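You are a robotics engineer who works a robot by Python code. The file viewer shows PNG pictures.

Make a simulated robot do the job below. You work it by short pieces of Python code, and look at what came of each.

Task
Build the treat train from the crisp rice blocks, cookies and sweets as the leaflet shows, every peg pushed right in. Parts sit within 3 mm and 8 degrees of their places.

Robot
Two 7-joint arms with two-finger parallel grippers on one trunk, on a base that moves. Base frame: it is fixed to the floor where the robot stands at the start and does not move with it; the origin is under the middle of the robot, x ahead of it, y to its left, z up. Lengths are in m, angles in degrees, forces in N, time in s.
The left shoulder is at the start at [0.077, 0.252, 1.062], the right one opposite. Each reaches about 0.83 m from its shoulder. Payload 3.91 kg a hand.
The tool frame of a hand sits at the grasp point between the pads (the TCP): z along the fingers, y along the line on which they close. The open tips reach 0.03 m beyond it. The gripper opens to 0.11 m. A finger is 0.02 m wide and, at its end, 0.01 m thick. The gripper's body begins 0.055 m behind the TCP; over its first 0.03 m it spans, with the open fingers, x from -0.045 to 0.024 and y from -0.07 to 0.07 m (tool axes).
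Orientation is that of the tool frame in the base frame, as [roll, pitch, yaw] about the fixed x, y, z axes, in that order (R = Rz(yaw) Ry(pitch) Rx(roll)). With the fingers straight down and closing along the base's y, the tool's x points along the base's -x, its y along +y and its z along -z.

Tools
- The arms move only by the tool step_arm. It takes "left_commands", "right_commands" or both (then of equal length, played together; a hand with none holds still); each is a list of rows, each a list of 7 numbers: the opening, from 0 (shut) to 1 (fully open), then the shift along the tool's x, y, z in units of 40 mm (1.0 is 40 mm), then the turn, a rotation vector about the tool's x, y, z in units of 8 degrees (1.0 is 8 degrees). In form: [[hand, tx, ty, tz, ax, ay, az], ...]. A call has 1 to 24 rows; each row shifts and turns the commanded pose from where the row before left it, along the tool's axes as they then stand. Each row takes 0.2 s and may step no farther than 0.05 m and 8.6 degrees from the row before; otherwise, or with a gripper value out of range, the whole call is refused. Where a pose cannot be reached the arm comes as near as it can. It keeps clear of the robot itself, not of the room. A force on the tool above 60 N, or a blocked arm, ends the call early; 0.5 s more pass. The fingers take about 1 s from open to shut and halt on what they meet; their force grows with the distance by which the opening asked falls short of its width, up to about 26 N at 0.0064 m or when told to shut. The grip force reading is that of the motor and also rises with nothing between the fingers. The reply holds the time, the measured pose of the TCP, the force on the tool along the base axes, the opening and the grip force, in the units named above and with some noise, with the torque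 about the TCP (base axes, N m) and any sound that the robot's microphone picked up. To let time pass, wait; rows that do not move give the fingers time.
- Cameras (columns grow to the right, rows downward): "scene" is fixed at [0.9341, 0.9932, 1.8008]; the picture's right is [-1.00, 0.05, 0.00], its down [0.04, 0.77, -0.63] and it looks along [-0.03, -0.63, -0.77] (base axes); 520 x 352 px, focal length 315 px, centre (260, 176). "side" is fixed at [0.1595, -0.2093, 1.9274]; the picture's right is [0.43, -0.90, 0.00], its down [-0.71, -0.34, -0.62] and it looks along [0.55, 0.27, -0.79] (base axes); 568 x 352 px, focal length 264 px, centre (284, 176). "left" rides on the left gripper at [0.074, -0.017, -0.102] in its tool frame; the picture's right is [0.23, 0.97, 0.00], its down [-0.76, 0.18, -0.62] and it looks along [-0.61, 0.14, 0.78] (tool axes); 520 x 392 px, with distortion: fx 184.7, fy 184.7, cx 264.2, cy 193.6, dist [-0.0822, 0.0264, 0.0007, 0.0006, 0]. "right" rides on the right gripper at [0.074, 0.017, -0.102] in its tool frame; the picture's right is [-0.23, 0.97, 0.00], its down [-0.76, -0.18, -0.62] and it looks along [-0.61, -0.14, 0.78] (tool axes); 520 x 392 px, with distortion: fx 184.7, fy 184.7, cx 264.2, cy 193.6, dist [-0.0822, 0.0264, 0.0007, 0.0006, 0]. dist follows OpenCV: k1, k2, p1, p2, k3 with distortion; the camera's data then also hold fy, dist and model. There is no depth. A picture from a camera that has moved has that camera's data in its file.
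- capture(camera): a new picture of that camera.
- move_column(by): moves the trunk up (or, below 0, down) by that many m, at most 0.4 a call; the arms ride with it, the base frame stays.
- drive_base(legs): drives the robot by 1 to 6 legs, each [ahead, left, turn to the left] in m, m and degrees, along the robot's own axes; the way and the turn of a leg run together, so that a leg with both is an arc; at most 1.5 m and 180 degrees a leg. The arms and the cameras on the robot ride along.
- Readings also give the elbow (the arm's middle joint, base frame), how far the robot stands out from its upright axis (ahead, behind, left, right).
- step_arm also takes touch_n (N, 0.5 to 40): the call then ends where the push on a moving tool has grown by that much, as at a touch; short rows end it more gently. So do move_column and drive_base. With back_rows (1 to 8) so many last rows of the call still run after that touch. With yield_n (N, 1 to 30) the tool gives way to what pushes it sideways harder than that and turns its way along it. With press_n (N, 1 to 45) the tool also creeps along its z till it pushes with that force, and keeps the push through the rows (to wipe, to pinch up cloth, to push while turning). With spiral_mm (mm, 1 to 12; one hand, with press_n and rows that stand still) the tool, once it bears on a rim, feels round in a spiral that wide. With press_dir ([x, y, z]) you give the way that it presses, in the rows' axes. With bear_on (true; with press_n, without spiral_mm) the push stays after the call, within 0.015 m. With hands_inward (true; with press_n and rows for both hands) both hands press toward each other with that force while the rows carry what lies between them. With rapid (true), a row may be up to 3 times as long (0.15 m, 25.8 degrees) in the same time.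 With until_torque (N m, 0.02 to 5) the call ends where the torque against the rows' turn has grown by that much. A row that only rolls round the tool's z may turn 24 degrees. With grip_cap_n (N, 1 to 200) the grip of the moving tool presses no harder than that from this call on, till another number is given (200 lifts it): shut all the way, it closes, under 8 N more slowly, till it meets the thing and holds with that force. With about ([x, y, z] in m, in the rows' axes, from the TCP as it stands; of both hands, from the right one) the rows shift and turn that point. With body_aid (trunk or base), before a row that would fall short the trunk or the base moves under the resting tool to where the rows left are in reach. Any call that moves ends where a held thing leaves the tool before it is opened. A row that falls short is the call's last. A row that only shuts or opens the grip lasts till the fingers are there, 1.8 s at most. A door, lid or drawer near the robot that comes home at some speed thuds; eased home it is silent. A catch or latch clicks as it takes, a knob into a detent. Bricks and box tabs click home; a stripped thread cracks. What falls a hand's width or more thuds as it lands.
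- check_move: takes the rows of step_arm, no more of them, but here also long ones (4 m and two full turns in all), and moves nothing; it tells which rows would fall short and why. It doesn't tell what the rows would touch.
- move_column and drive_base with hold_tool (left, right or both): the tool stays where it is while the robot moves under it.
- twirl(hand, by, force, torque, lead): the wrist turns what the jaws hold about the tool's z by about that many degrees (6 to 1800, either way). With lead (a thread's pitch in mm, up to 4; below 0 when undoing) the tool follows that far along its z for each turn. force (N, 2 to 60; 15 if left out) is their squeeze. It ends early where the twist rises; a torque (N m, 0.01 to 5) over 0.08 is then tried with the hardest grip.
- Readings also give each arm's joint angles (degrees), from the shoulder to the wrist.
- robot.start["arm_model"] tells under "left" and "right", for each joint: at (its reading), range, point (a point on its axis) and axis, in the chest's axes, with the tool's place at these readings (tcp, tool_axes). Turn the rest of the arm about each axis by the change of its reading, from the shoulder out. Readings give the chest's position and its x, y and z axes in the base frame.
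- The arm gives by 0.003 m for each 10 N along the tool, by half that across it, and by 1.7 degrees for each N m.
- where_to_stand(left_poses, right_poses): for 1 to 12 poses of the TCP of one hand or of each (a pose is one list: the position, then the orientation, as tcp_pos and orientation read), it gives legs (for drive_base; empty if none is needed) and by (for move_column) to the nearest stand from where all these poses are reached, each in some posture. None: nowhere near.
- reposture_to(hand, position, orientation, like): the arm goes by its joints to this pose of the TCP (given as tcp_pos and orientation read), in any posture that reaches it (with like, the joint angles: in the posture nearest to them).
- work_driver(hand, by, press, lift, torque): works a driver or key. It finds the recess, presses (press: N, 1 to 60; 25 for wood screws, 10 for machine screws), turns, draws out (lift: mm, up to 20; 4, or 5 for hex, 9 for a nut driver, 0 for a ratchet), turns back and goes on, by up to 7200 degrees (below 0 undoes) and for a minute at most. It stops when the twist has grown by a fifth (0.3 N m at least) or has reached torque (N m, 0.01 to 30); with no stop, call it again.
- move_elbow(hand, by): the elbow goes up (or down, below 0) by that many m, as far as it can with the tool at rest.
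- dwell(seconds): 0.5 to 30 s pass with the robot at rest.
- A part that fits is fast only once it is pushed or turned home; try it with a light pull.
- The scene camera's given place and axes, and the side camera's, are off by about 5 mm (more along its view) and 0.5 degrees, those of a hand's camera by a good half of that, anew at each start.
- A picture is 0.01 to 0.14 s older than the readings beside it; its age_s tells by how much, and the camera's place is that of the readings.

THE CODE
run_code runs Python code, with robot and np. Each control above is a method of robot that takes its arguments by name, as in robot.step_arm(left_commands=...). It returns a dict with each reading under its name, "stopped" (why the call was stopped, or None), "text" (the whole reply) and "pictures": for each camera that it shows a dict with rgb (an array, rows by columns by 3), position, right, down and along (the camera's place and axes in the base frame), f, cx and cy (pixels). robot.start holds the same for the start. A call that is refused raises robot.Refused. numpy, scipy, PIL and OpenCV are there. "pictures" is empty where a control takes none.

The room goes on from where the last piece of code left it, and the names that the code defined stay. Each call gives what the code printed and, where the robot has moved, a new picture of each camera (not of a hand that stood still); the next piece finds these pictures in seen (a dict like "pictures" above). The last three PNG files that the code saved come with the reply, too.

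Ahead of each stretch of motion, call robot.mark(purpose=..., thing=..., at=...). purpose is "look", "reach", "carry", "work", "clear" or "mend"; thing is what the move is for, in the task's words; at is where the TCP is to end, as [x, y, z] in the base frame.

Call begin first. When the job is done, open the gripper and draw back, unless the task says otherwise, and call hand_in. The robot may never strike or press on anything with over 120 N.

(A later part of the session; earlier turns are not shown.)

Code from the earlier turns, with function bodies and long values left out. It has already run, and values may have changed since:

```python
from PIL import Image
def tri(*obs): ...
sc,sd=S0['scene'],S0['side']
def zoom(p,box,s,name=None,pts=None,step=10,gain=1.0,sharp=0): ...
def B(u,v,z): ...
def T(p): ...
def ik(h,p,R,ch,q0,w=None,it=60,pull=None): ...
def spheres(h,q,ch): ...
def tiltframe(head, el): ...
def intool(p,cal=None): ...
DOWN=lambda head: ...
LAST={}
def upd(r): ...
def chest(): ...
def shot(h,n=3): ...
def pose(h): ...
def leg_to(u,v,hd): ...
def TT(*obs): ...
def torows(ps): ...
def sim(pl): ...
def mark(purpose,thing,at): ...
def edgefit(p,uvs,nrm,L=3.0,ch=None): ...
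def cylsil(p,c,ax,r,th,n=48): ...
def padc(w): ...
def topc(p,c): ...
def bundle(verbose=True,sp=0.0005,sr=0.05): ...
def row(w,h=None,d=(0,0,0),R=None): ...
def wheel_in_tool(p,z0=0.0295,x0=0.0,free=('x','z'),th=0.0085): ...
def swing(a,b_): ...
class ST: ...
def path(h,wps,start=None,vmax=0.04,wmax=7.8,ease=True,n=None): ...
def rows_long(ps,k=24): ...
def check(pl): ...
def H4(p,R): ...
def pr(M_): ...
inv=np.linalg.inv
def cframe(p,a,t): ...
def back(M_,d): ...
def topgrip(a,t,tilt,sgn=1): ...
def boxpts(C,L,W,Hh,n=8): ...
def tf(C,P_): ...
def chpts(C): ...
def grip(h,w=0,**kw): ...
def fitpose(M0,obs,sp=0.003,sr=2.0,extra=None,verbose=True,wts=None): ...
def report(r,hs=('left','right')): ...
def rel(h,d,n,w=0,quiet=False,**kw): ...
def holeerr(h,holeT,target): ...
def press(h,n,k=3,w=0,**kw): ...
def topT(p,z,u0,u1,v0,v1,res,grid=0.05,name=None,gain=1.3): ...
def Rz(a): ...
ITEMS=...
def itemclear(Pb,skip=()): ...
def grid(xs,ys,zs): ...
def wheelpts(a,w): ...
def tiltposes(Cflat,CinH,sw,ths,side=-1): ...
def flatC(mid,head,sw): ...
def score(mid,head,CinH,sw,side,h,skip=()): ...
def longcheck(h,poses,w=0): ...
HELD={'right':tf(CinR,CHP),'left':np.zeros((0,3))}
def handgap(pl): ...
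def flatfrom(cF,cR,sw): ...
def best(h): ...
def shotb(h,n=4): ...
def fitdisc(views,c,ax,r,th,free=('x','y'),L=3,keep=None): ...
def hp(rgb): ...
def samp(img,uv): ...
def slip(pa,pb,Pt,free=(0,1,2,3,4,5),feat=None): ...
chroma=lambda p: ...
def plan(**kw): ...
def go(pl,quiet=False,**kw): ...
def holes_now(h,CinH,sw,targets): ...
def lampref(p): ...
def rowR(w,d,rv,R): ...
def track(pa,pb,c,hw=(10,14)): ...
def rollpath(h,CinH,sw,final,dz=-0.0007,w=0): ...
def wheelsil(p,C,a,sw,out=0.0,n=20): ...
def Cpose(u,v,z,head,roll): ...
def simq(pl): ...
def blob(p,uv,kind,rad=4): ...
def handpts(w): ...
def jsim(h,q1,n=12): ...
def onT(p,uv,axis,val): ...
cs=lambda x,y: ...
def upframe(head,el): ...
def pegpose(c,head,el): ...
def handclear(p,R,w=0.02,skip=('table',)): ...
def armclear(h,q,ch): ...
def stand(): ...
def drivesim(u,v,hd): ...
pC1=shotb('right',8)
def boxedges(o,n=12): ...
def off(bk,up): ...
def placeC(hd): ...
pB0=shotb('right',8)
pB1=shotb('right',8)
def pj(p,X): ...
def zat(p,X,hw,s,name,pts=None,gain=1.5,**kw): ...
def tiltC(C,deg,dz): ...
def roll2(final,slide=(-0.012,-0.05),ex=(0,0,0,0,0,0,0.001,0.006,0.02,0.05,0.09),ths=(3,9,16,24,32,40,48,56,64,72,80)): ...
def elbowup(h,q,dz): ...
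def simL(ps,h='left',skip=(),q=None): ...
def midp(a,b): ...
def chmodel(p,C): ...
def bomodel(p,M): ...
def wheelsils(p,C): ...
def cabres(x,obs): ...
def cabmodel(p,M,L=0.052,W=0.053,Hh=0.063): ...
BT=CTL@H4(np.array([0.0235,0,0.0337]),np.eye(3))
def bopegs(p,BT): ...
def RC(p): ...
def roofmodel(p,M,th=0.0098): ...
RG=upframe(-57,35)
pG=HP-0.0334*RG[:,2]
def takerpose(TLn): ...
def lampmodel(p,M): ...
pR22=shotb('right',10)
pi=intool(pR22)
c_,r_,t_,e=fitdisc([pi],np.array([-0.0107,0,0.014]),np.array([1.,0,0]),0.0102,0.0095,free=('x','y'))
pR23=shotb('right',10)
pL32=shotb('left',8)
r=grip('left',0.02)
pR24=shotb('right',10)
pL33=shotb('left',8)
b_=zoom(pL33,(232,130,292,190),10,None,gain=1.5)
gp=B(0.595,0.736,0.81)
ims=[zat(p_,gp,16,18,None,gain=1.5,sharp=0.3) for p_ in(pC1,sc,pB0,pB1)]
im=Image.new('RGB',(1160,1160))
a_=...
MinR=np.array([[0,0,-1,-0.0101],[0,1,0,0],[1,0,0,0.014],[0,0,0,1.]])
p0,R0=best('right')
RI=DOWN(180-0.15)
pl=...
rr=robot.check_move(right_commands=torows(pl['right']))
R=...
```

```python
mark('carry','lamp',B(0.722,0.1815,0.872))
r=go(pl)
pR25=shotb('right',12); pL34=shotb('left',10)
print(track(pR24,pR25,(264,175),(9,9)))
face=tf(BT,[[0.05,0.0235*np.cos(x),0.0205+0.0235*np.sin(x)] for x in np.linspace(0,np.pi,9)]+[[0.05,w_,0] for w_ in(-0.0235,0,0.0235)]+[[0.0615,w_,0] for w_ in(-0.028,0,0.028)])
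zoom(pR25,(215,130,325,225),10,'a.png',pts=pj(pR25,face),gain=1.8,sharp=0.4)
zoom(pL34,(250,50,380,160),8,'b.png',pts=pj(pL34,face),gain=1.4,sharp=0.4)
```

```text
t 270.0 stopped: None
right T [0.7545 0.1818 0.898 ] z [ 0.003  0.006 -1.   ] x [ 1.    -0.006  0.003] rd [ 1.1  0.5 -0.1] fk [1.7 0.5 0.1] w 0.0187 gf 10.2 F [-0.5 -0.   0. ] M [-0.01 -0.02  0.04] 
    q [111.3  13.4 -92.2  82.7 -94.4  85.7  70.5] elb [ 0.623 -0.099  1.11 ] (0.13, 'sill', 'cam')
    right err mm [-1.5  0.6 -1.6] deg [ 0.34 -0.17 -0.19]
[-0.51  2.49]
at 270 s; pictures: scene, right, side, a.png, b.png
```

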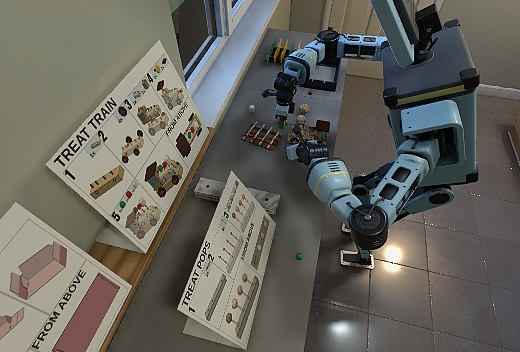

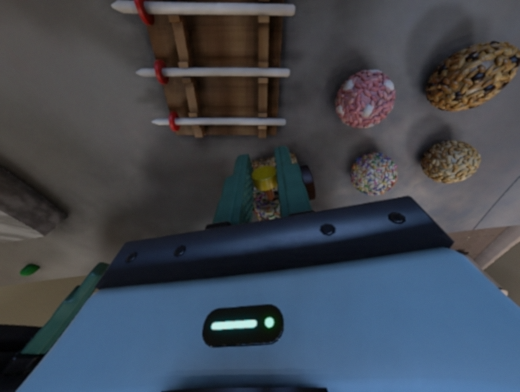

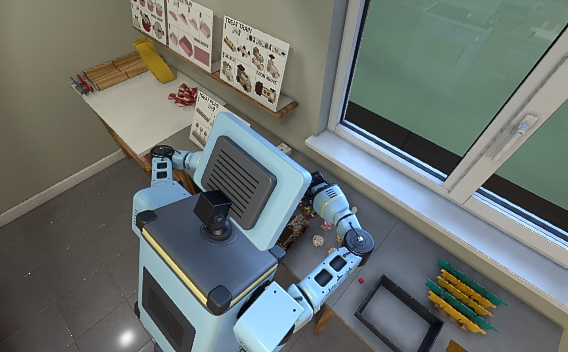

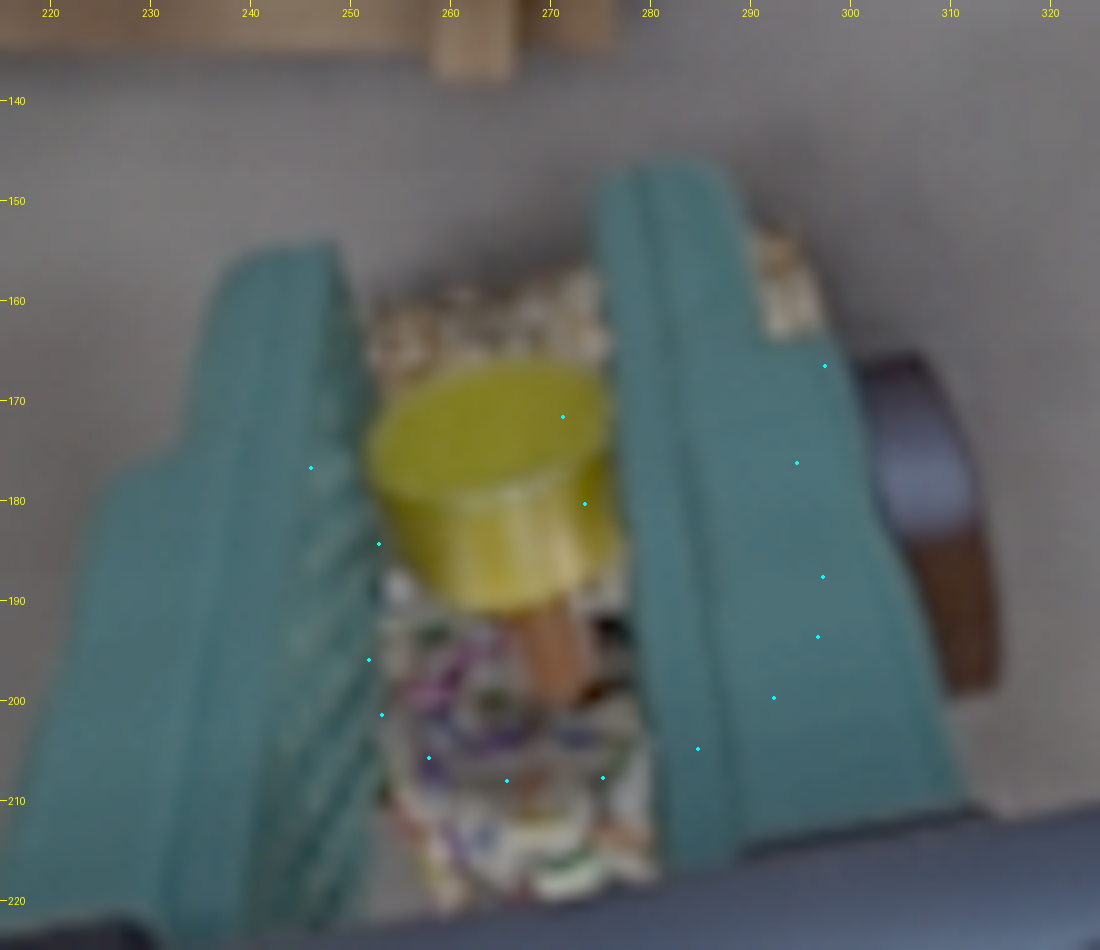

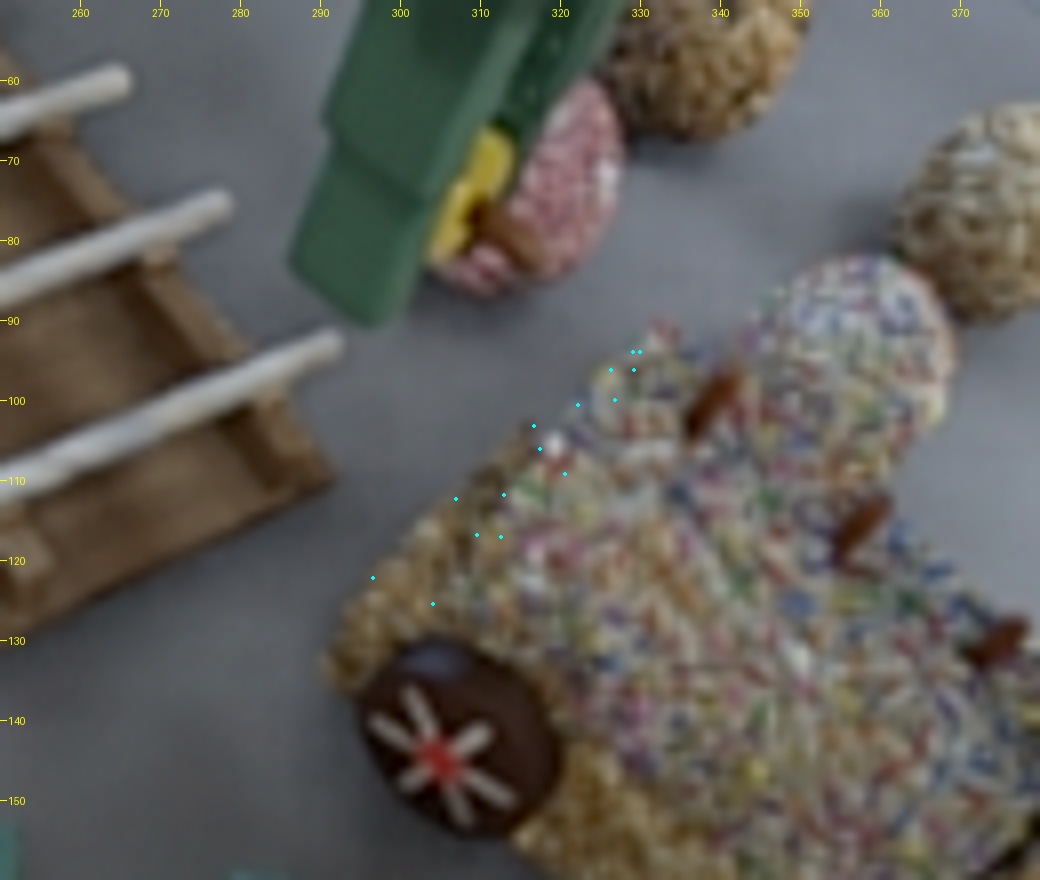

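```python
pR25=shotb('right',24)
cand=tf(BT,[[0.05,0,t_] for t_ in(0.015,0.02,0.025,0.03)])
zoom(pR25,(255,178,292,215),28,'a.png',pts=pj(pR25,cand),step=5,gain=2.0,sharp=0.6)
print(pj(pR25,cand))
TRn=H4(pR25['tp'],pR25['tR']); Mn=TRn@MinR; print(pj(pR25,tf(Mn,[[0,0,0.014]])),pj(pL34,tf(Mn,[[0,0,0],[0,0,0.014]])))
zoom(pL34,(298,62,328,92),30,'b.png',pts=pj(pL34,tf(Mn,[[0,0,0],[0,0,0.014]])),step=5,gain=1.4,sharp=0.4)
```

```text
[[274.0273 188.6447]
 [274.2239 191.6247]
 [274.4284 194.7315]
 [274.6414 197.9729]]
[[270.4026 196.5697]] [[309.1606  76.6457]
 [317.2029  83.3216]]
at 270 s; pictures: a.png, b.png
```

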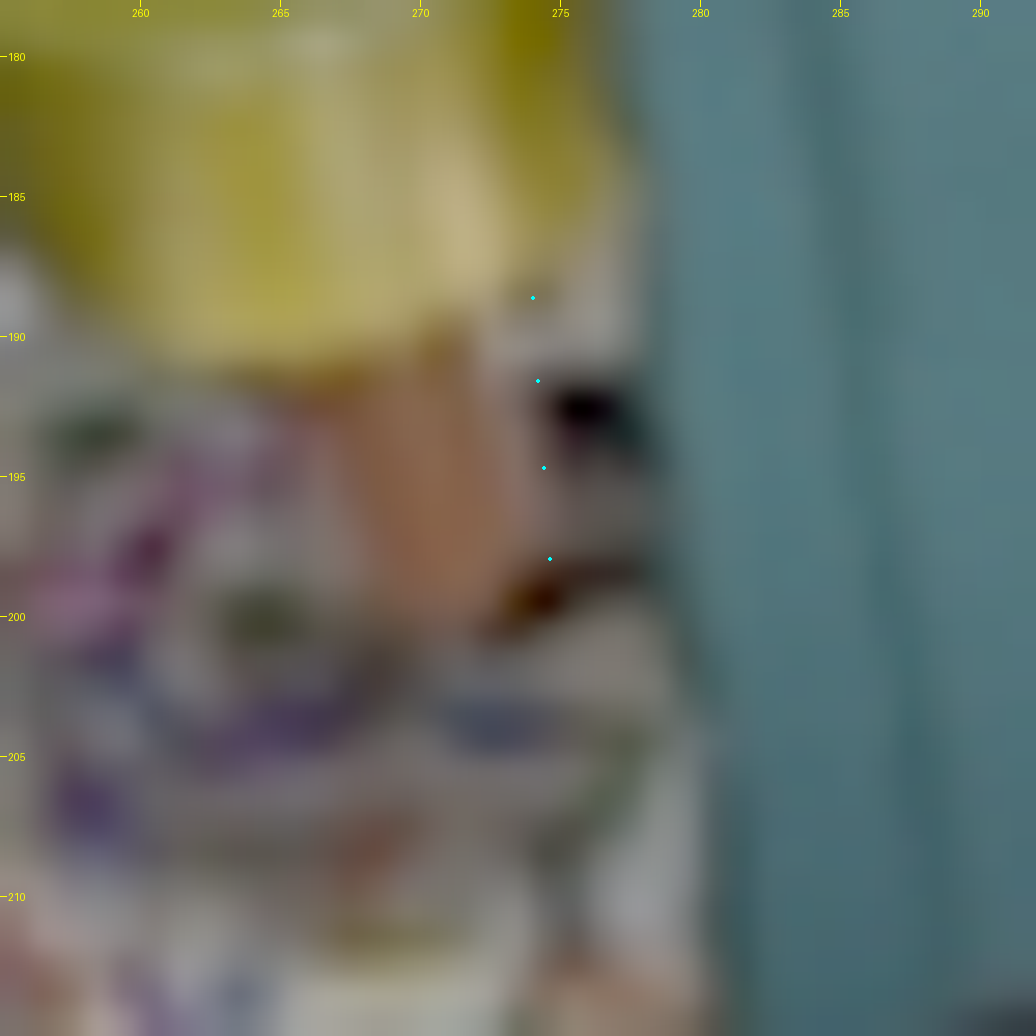

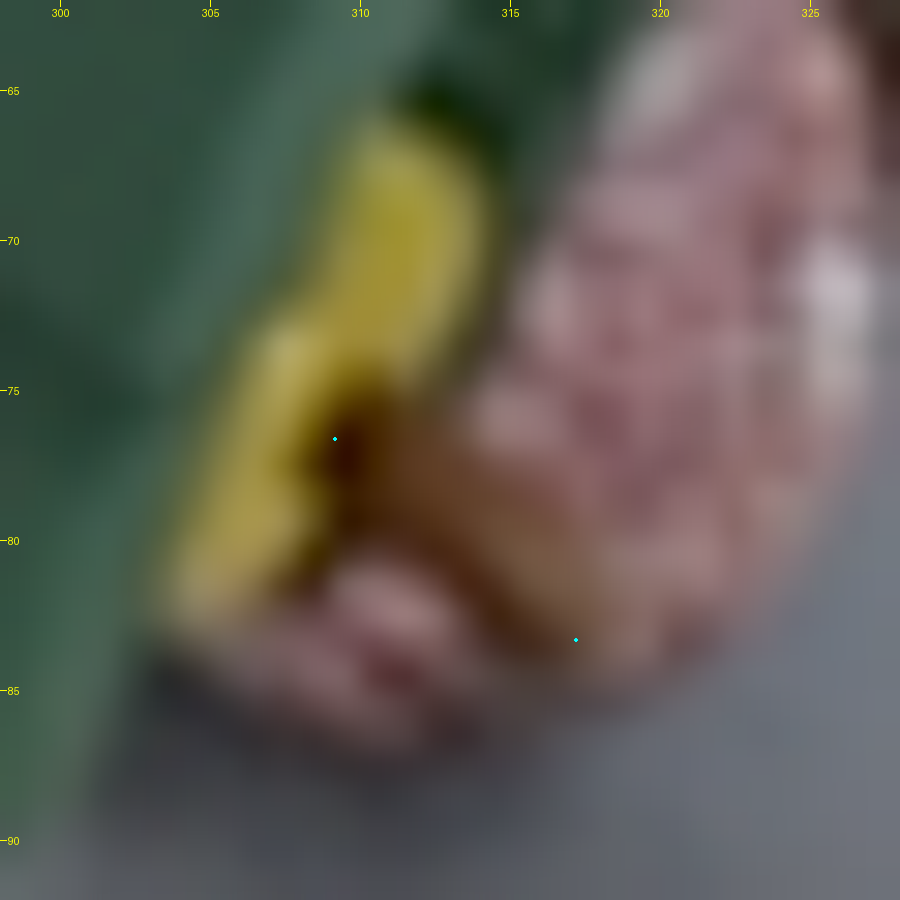

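```python
def lamppose(t,w,gap): # lamp frame with its peg tip 'gap' in front of the boiler's face
    o=tf(BT,[[0.05+0.0165+gap,w,t]])[0]; return o+0.0101*RI[:,0]-0.014*RI[:,2]
print(T(BT[:3,3]),T(BT[:3,0]),T(lamppose(0.022,0,0.012)))
pl={'right':path('right',[(lamppose(0.022,0,0.012),RI,0)],start=(pR25['tp'],pR25['tR']),vmax=0.015)}
r=go(pl)
pR26=shotb('right',24); pL35=shotb('left',10)
cand=tf(BT,[[0.05,0,t_] for t_ in(0.015,0.02,0.025,0.03)])
zoom(pR26,(250,182,292,224),25,'a.png',pts=pj(pR26,cand),step=5,gain=2.2,sharp=0.6)
print(pj(pR26,cand))
```

```text
[0.6618 0.1819 0.8337] [ 1.    -0.002  0.   ] [0.7504 0.1817 0.8697]
t 271.2 stopped: None
right T [0.7509 0.1819 0.8683] z [-0. -0. -1.] x [ 1.    -0.004 -0.   ] rd [ 0.2 -0.2 -1.1] fk [0.2 0.3 0.5] w 0.0187 gf 10.1 F [-0.2  0.2 -0.4] M [0.   0.03 0.  ] 
    q [108.8  13.2 -93.8  82.7 -96.6  83.6  70.8] elb [ 0.621 -0.098  1.099] (0.122, 'table', 'body')
    right err mm [ 0.6  0.2 -1.2] deg [-0.03  0.03 -0.1 ]
[[273.9529 204.891 ]
 [274.2164 208.7429]
 [274.4922 212.7813]
 [274.7809 217.0192]]
at 271 s; pictures: scene, right, side, a.png
```

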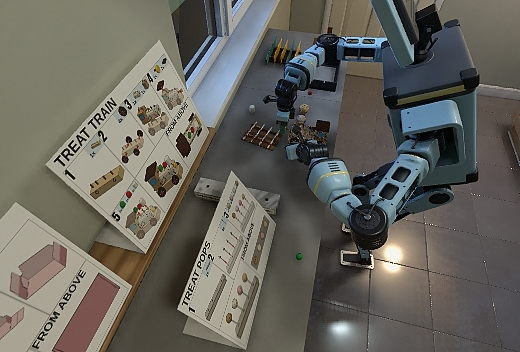

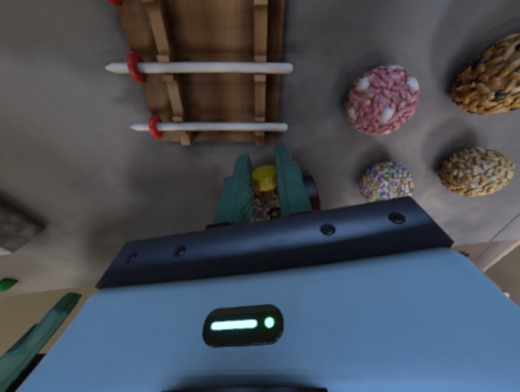

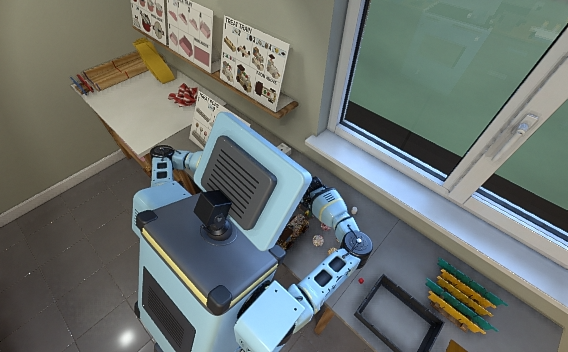

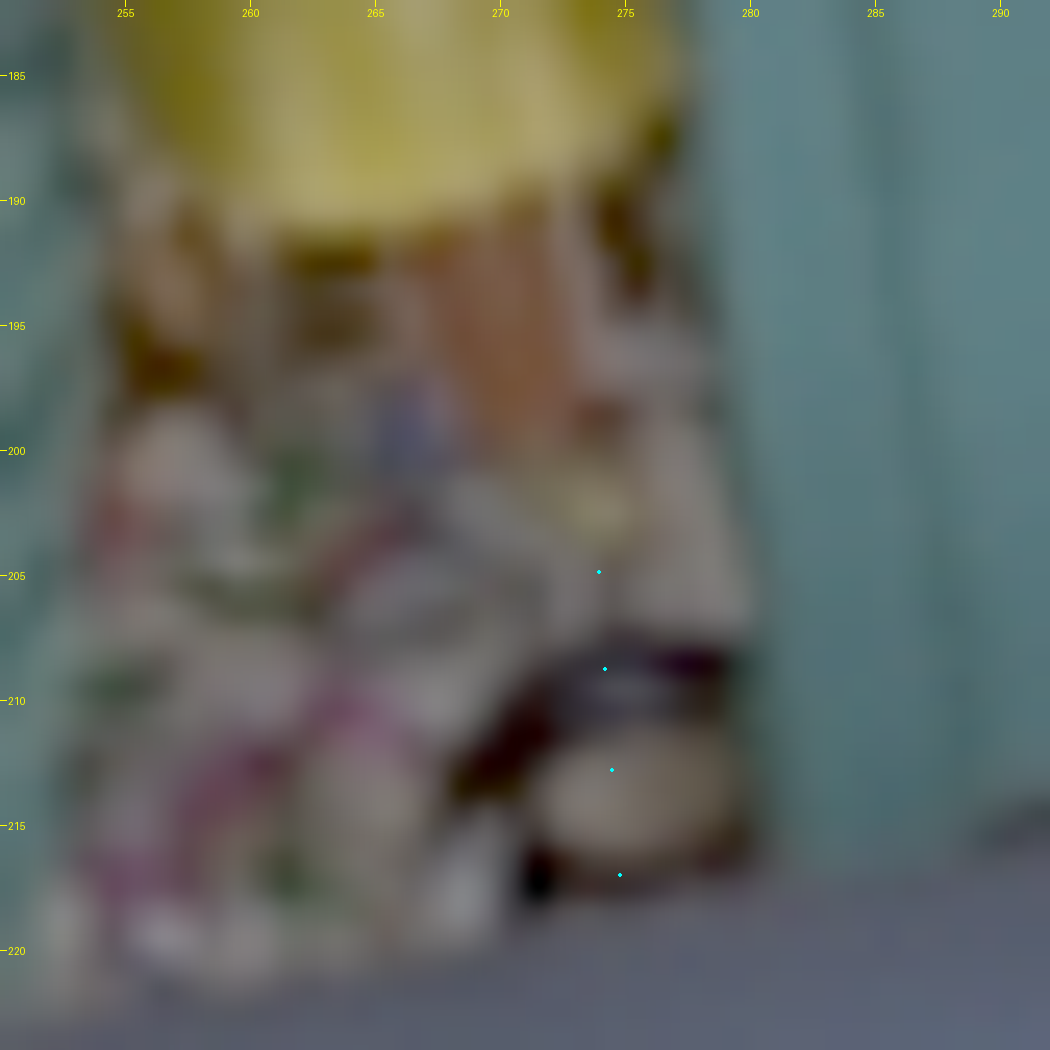

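```python
print(tf(inv(BT),[tri((pR25,(275.3,195.8)),(pR26,(275.1,213.4)))[0]]))
Xt,e=tri((pR24,(270.3,196.6)),(pL33,(263.3,172.6))); print(tf(inv(H4(pR24['tp'],pR24['tR'])),[Xt]),e)
mark('work','lamp',lamppose(0.0256,-0.0004,-0.0165))
pl={'right':path('right',[(lamppose(0.0256,-0.0004,0.003),RI,0)],start=(pR26['tp'],pR26['tR']),vmax=0.006)}
r=go(pl)
pR27=shotb('right',24); pL36=shotb('left',16)
TRn=H4(pR27['tp'],pR27['tR']); Mn=TRn@MinR; print(tf(inv(BT),tf(Mn,[[0,0,0.0165]])))
cand=tf(BT,[[0.05,0,t_] for t_ in(0.02,0.025,0.03)])
zoom(pR27,(250,178,292,220),25,'a.png',pts=pj(pR27,cand),step=5,gain=2.2,sharp=0.6)
zoom(pL36,(295,82,345,122),22,'b.png',pts=pj(pL36,np.vstack([tf(Mn,[[0,0,0],[0,0,0.014]]),cand])),step=5,gain=1.5,sharp=0.4)
```

```text
[[0.0455 0.     0.0213]]
[[-0.0233 -0.0005  0.0131]] [0.0005, 0.0005]
t 272.2 stopped: None
right T [0.7417 0.1806 0.8734] z [ 0.002  0.001 -1.   ] x [ 1.    -0.003  0.002] rd [ 1.5 -0.5  0.4] fk [0.1 0.3 0.9] w 0.0187 gf 10.0 F [0.4 0.5 0.6] M [ 0.   -0.01  0.  ] 
    q [109.2  14.2 -93.6  85.6 -96.5  84.1  72.7] elb [ 0.622 -0.101  1.097] (0.127, 'table', 'body')
    right err mm [ 0.7 -0.8  0.9] deg [ 0.05 -0.1   0.01]
[[ 0.0538 -0.0012  0.0265]]
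at 272 s; pictures: scene, right, side, a.png, b.png
```

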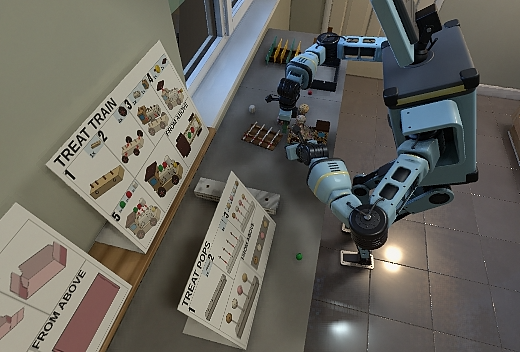

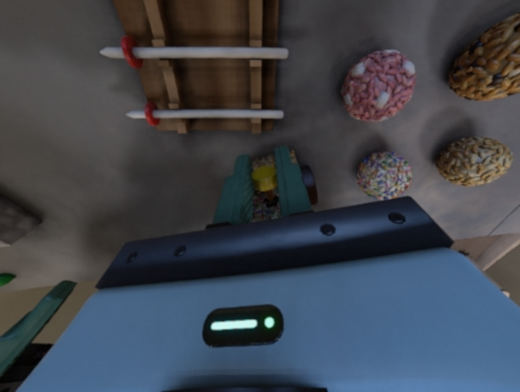

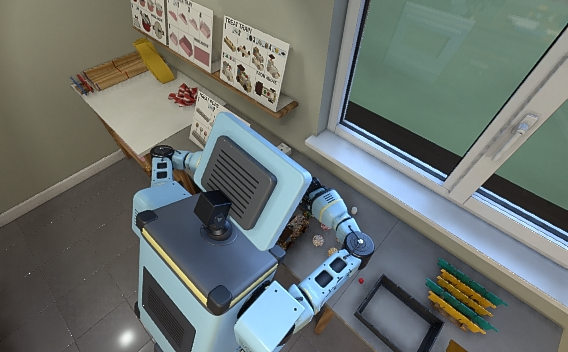

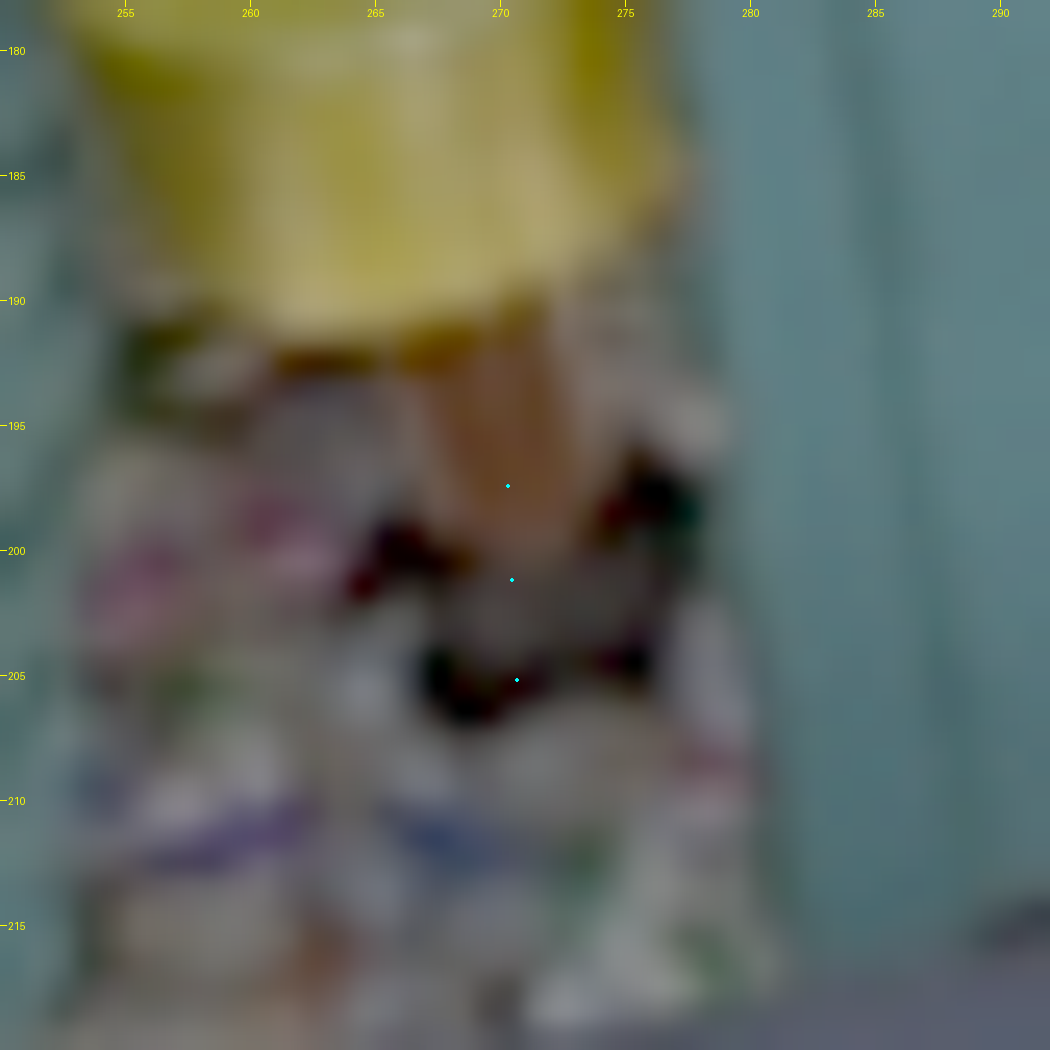

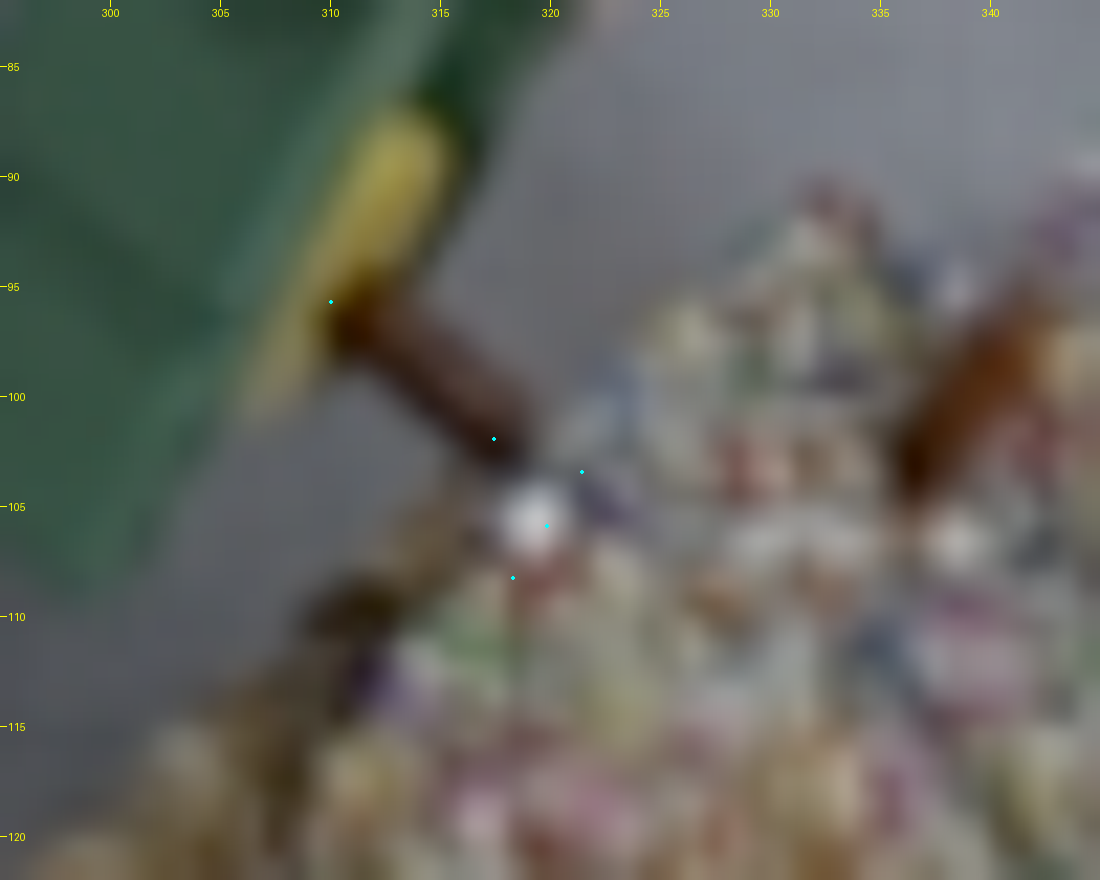

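```python
p,R=pose('right')
rows=[row(0,d=B(-0.0005,0.0004,-0.0021),R=R),row(0,d=B(-0.001,0,0),R=R)]
r=upd(robot.step_arm(right_commands=rows)); report(r,['right'])
pR28=shotb('right',24)
TRn=H4(pR28['tp'],pR28['tR']); Mn=TRn@MinR; print(tf(inv(BT),tf(Mn,[[0,0,0.0165]])))
zoom(pR28,(250,178,292,220),25,'a.png',pts=pj(pR28,cand),step=5,gain=2.2,sharp=0.6)
print(track(pR27,pR28,(268,210),(5,9)))
```

```text
t 273.0 stopped: None
right T [0.7399 0.1798 0.8728] z [-0.001 -0.    -1.   ] x [ 1.    -0.005 -0.001] rd [ 0.   0.9 -1.2] fk [ 0.5  1.1 -0.5] w 0.0187 gf 9.7 F [ 0.3 -0.4  0.7] M [-0.01 -0.01  0.  ] 
    q [109.   14.3 -93.7  85.9 -96.7  83.9  72.9] elb [ 0.621 -0.102  1.099] (0.125, 'table', 'body')
[[ 0.0516 -0.0012  0.0249]]
[-0.32  0.71]
at 273 s; pictures: scene, side, a.png
```

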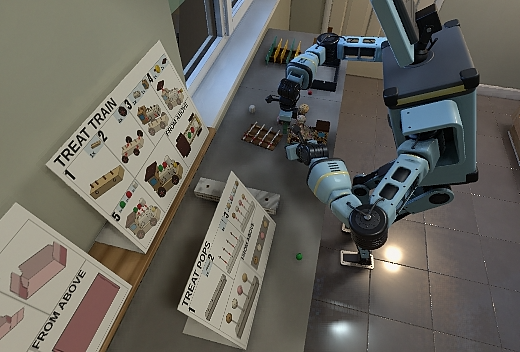

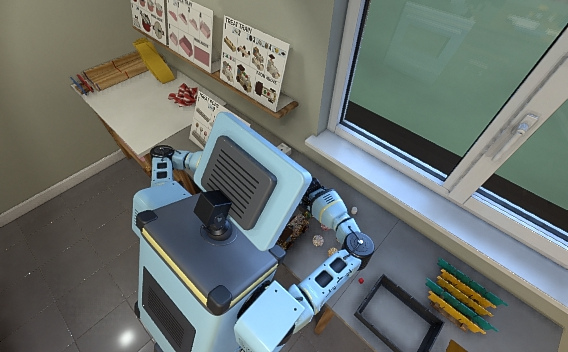

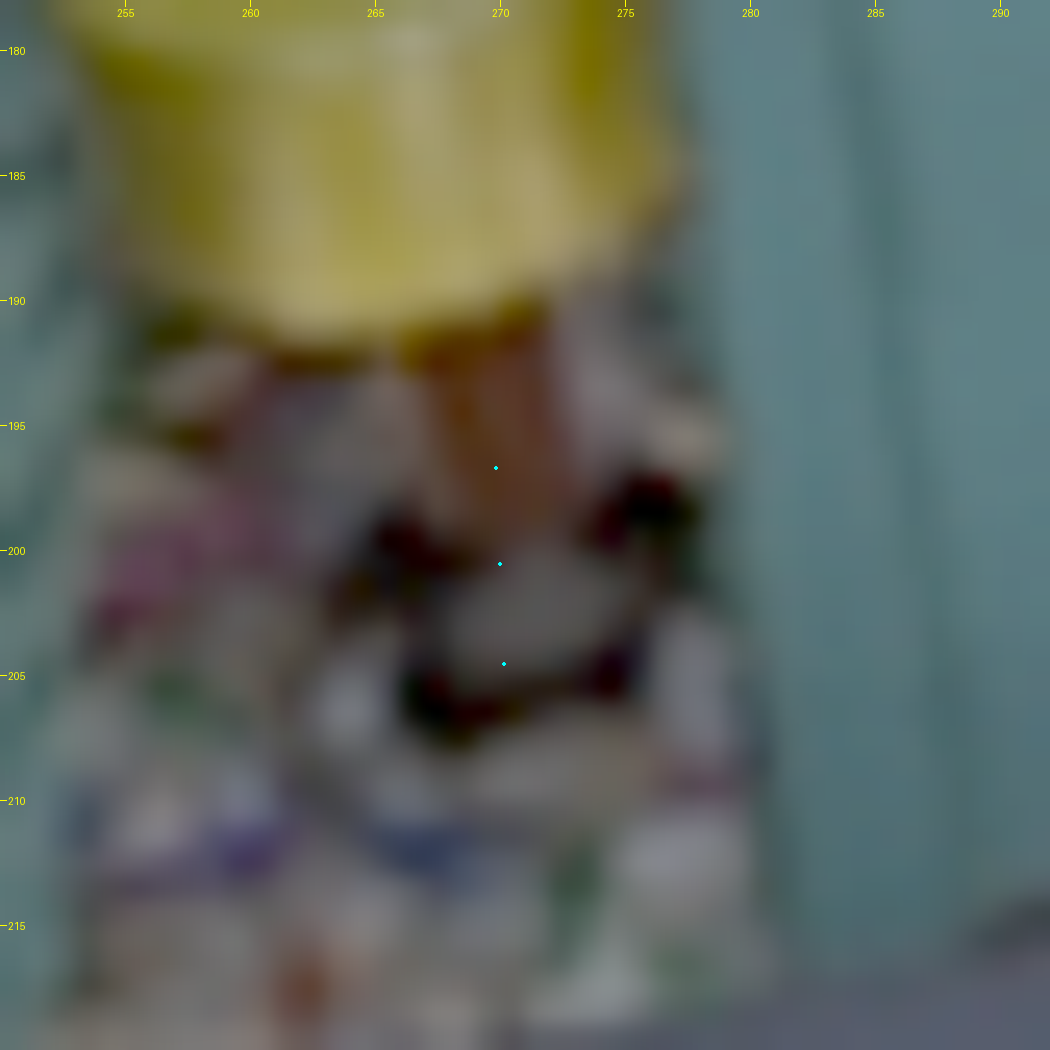

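```python
pL37=shotb('left',12)
p,R=pose('right')
rows=[row(0,d=B(-0.002,0.0001,0),R=R)]*4
r=upd(robot.step_arm(right_commands=rows,touch_n=4)); report(r,['right'])
pR29=shotb('right',24); pL38=shotb('left',12)
TRn=H4(pR29['tp'],pR29['tR']); Mn=TRn@MinR; print(tf(inv(BT),tf(Mn,[[0,0,0.0165]])))
zoom(pR29,(245,160,295,215),19,'a.png',step=5,gain=2.2,sharp=0.6)
print('train moved px',track(pL37,pL38,(392,172)),track(pL37,pL38,(340,135)))
zoom(pL38,(295,82,345,122),22,'b.png',step=5,gain=1.5,sharp=0.4)
```

```text
t 274.3 stopped: None
right T [0.7317 0.1806 0.8727] z [-0.  0. -1.] x [ 1.    -0.004 -0.   ] rd [ 1.7 -0.  -1. ] fk [ 0.9  0.6 -0.2] w 0.0187 gf 10.1 F [ 0.5 -0.7  0.4] M [ 0.02  0.01 -0.03] 
    q [109.   14.7 -93.8  87.8 -96.9  84.1  74.4] elb [ 0.619 -0.103  1.095] (0.126, 'table', 'body')
[[ 0.0441 -0.0009  0.025 ]]
train moved px [0.67 0.74] [1.03 0.67]
at 274 s; pictures: scene, right, side, a.png, b.png
```

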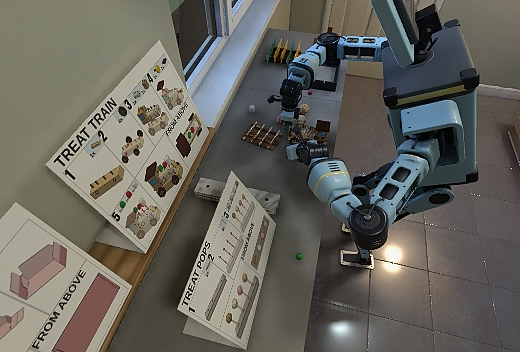

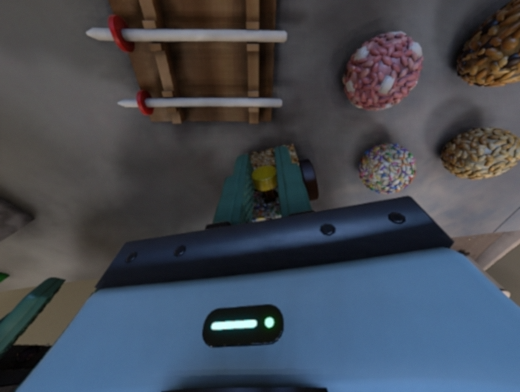

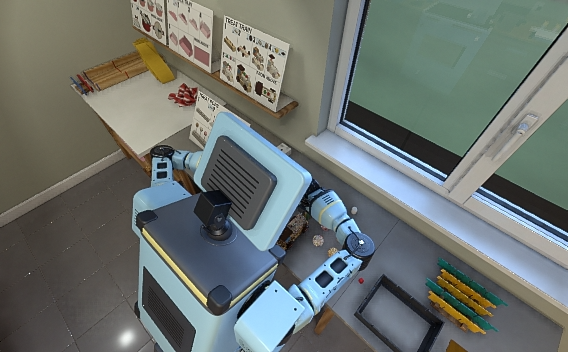

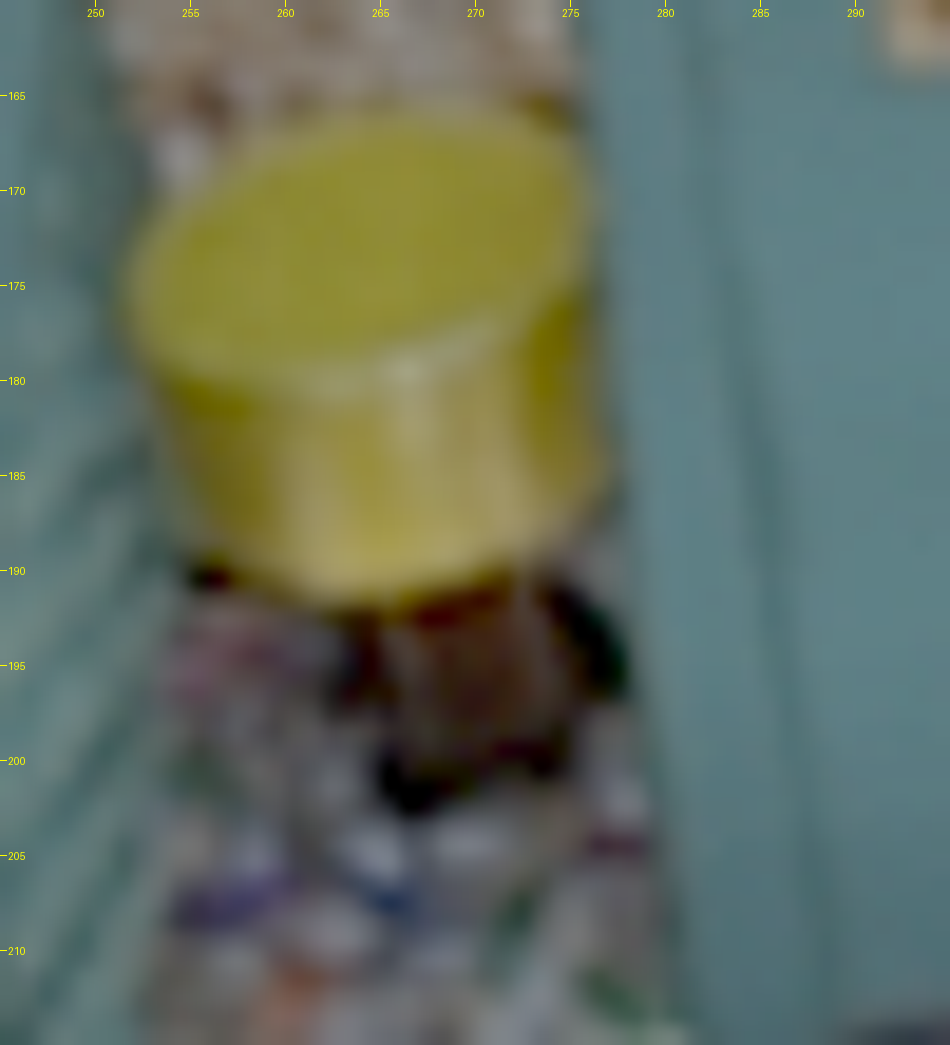

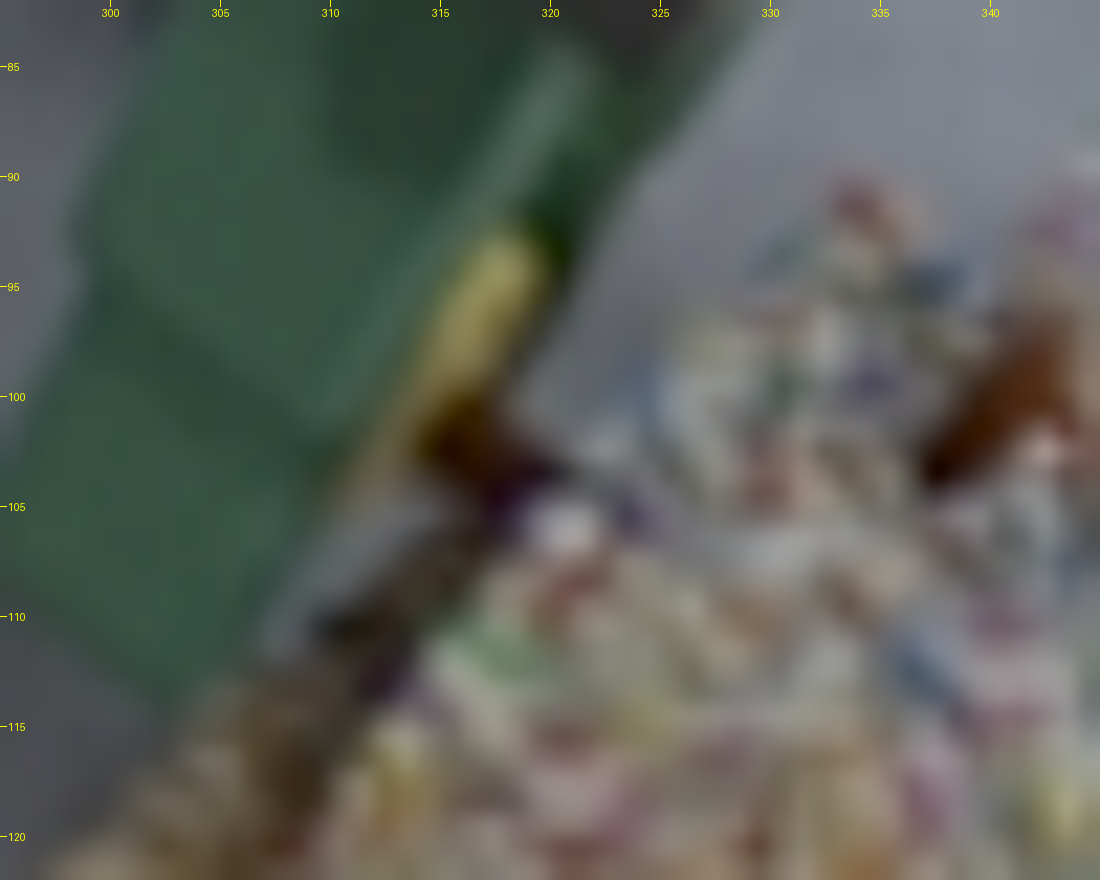

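```python
r=upd(robot.dwell(seconds=1.5)); report(r,['right']); print(r['right_ft_force'],r['right_torque'])
pL39=shotb('left',16)
for c_ in[(392,172),(340,135),(305,145),(356,190),(425,150),(315,72),(250,110)]: print(c_,track(pL37,pL39,c_))
Mm=tf(BT,[[0.05,0,0.026],[0.049,0,0.026],[0.05,0.001,0.026],[0.05,0,0.027]]); u_=pj(pL39,Mm); print(u_-u_[0])
```

```text
t 275.8 stopped: None
right T [0.7317 0.1806 0.8726] z [-0.  0. -1.] x [ 1.    -0.004 -0.   ] rd [ 1.7 -0.  -1. ] fk [ 0.8  0.6 -0.1] w 0.0187 gf 9.9 F [0.7 0.4 0.4] M [-0.01 -0.04 -0.01] 
    q [109.   14.7 -93.8  87.8 -96.9  84.1  74.4] elb [ 0.619 -0.103  1.095] (0.126, 'table', 'body')
[0.8, 0.2, 0.4] [-0.02, -0.04, -0.01]
(392, 172) [0.74 0.78]
(340, 135) [1.   0.64]
(305, 145) [0.74 0.58]
(356, 190) [0.67 0.66]
(425, 150) [0.92 0.79]
(315, 72) [4.99 3.85]
(250, 110) [ 0.07 -0.1 ]
[[ 0.      0.    ]
 [ 0.5312  0.4487]
 [-0.3715  0.3595]
 [ 0.3191 -0.4853]]
at 276 s; pictures: scene, side
```

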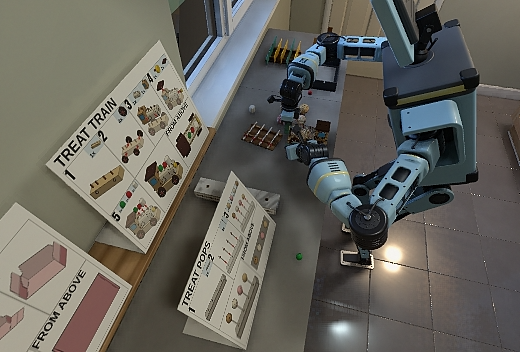

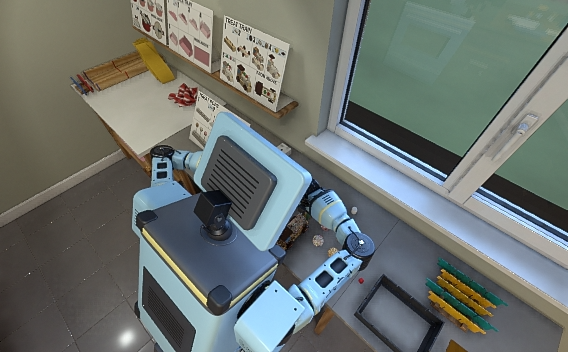

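```python
def armgap(ql,qr):
    Sl,nl=spheres('left',ql,chest()); Sr,nr=spheres('right',qr,chest()); D=np.linalg.norm(Sl[:,None,:3]-Sr[None,:,:3],axis=2)-Sl[:,None,3]-Sr[None,:,3]; i,j=np.unravel_index(D.argmin(),D.shape); return round(D.min(),3),nl[i],nr[j]
ITEMS['cabT']=(np.array([0.5814,0.182,0.872]),np.array([0.029,0.029,0.038]),np.eye(3))
qr=np.array(LAST['right_joint angles']); pR_,RR_=best('right'); qr2,_=ik('right',pR_+B(-0.012,0,0),RR_,chest(),qr)
for hd,el in[(-90,55),(-85,60),(-90,65)]:
    RHd=upframe(hd,el); pHd=B(0.578,0.182,0.9098)-RHd@[-0.01,0,0.03]
    pl=plan(left=[(B(0.61,0.32,0.955),upframe((hd-57)/2,(el+35)/2),0),(pHd+B(0,0.02,0.018),RHd,0),(pHd+[0,0,0.005],RHd,0)],vmax=0.035)
    q=np.array(LAST['left_joint angles']); o=[]
    for p,R,w in pl['left'][1:]:
        q,e=ik('left',p,R,chest(),q); o.append((armgap(q,qr2),q[3].round(),round(e,4)))
    print(hd,el,T(pHd),q.round(),min(o),max(x[1] for x in o),max(x[2] for x in o)); handgap(pl)
    print(robot.check_move(left_commands=torows(pl['left']))['text'])
```

```text
-90 55 [0.578  0.191  0.9401] [ 102.   32.  -84.  129. -104.   61.    6.] ((np.float64(0.026), 'body', 'wrist'), np.float64(129.0), np.float64(0.0)) 138.0 0.0
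hand gap 0.034 items (0.0048, 'cabT')
every row is in reach
-85 60 [0.5774 0.1883 0.9408] [ 104.   29.  -84.  129. -106.   68.   15.] ((np.float64(0.025), 'body', 'wrist'), np.float64(129.0), np.float64(0.0)) 139.0 0.0
hand gap 0.036 items (0.0048, 'cabT')
every row is in reach
-90 65 [0.578  0.1856 0.9412] [ 107.   26.  -85.  126. -101.   71.   10.] ((np.float64(0.015), 'body', 'wrist'), np.float64(127.0), np.float64(0.0)) 138.0 0.0
hand gap 0.034 items (0.0048, 'cabT')
every row is in reach
at 276 s; pictures: scene, side
```

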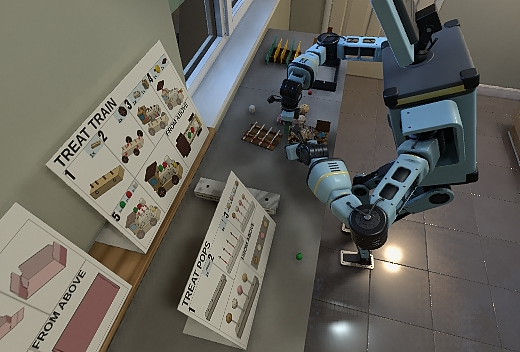

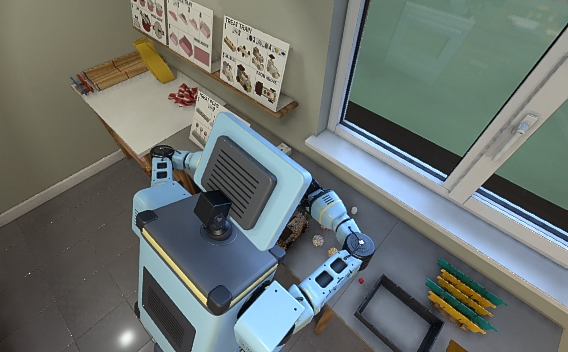

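```python
RHd=upframe(-87,57); pHd=B(0.579,0.182,0.9098)-RHd@[-0.01,0,0.03]
pl=plan(left=[(B(0.61,0.32,0.955),upframe(-72,46),0.004),(pHd+B(0,0.02,0.018),RHd,0.004),(pHd+[0,0,0.005],RHd,0.004)],vmax=0.035)
mark('reach','train (to steady it)',pHd)
r=go(pl)
pL40=shotb('left',8)
FTn=cframe(B(0.5814,0.182,0.8987),[1,-0.003,0],[0,0,1])
zoom(pL40,(190,90,350,230),6.5,'a.png',pts=roofmodel(pL40,FTn,0.011),gain=1.6)
```

```text
t 277.9 stopped: None
left T [0.5795 0.1887 0.9444] z [ 0.031 -0.543 -0.839] x [ 0.05  -0.837  0.544] rd [-0.6 -0.4  1. ] fk [-1.1 -1.1 -1.2] w 0.0037 gf 0.0 F [ 0.4 -0.4 -0.9] M [ 0.01 -0.03  0.  ] 
    q [ 102.8   30.6  -83.8  129.4 -105.9   64.4   11.5] elb [0.581 0.6   1.075] (0.17, 'table', 'body')
    left err mm [ 0.3 -1.8 -0.7] deg [0.02 0.08 0.37]
at 278 s; pictures: scene, left, side, a.png
```

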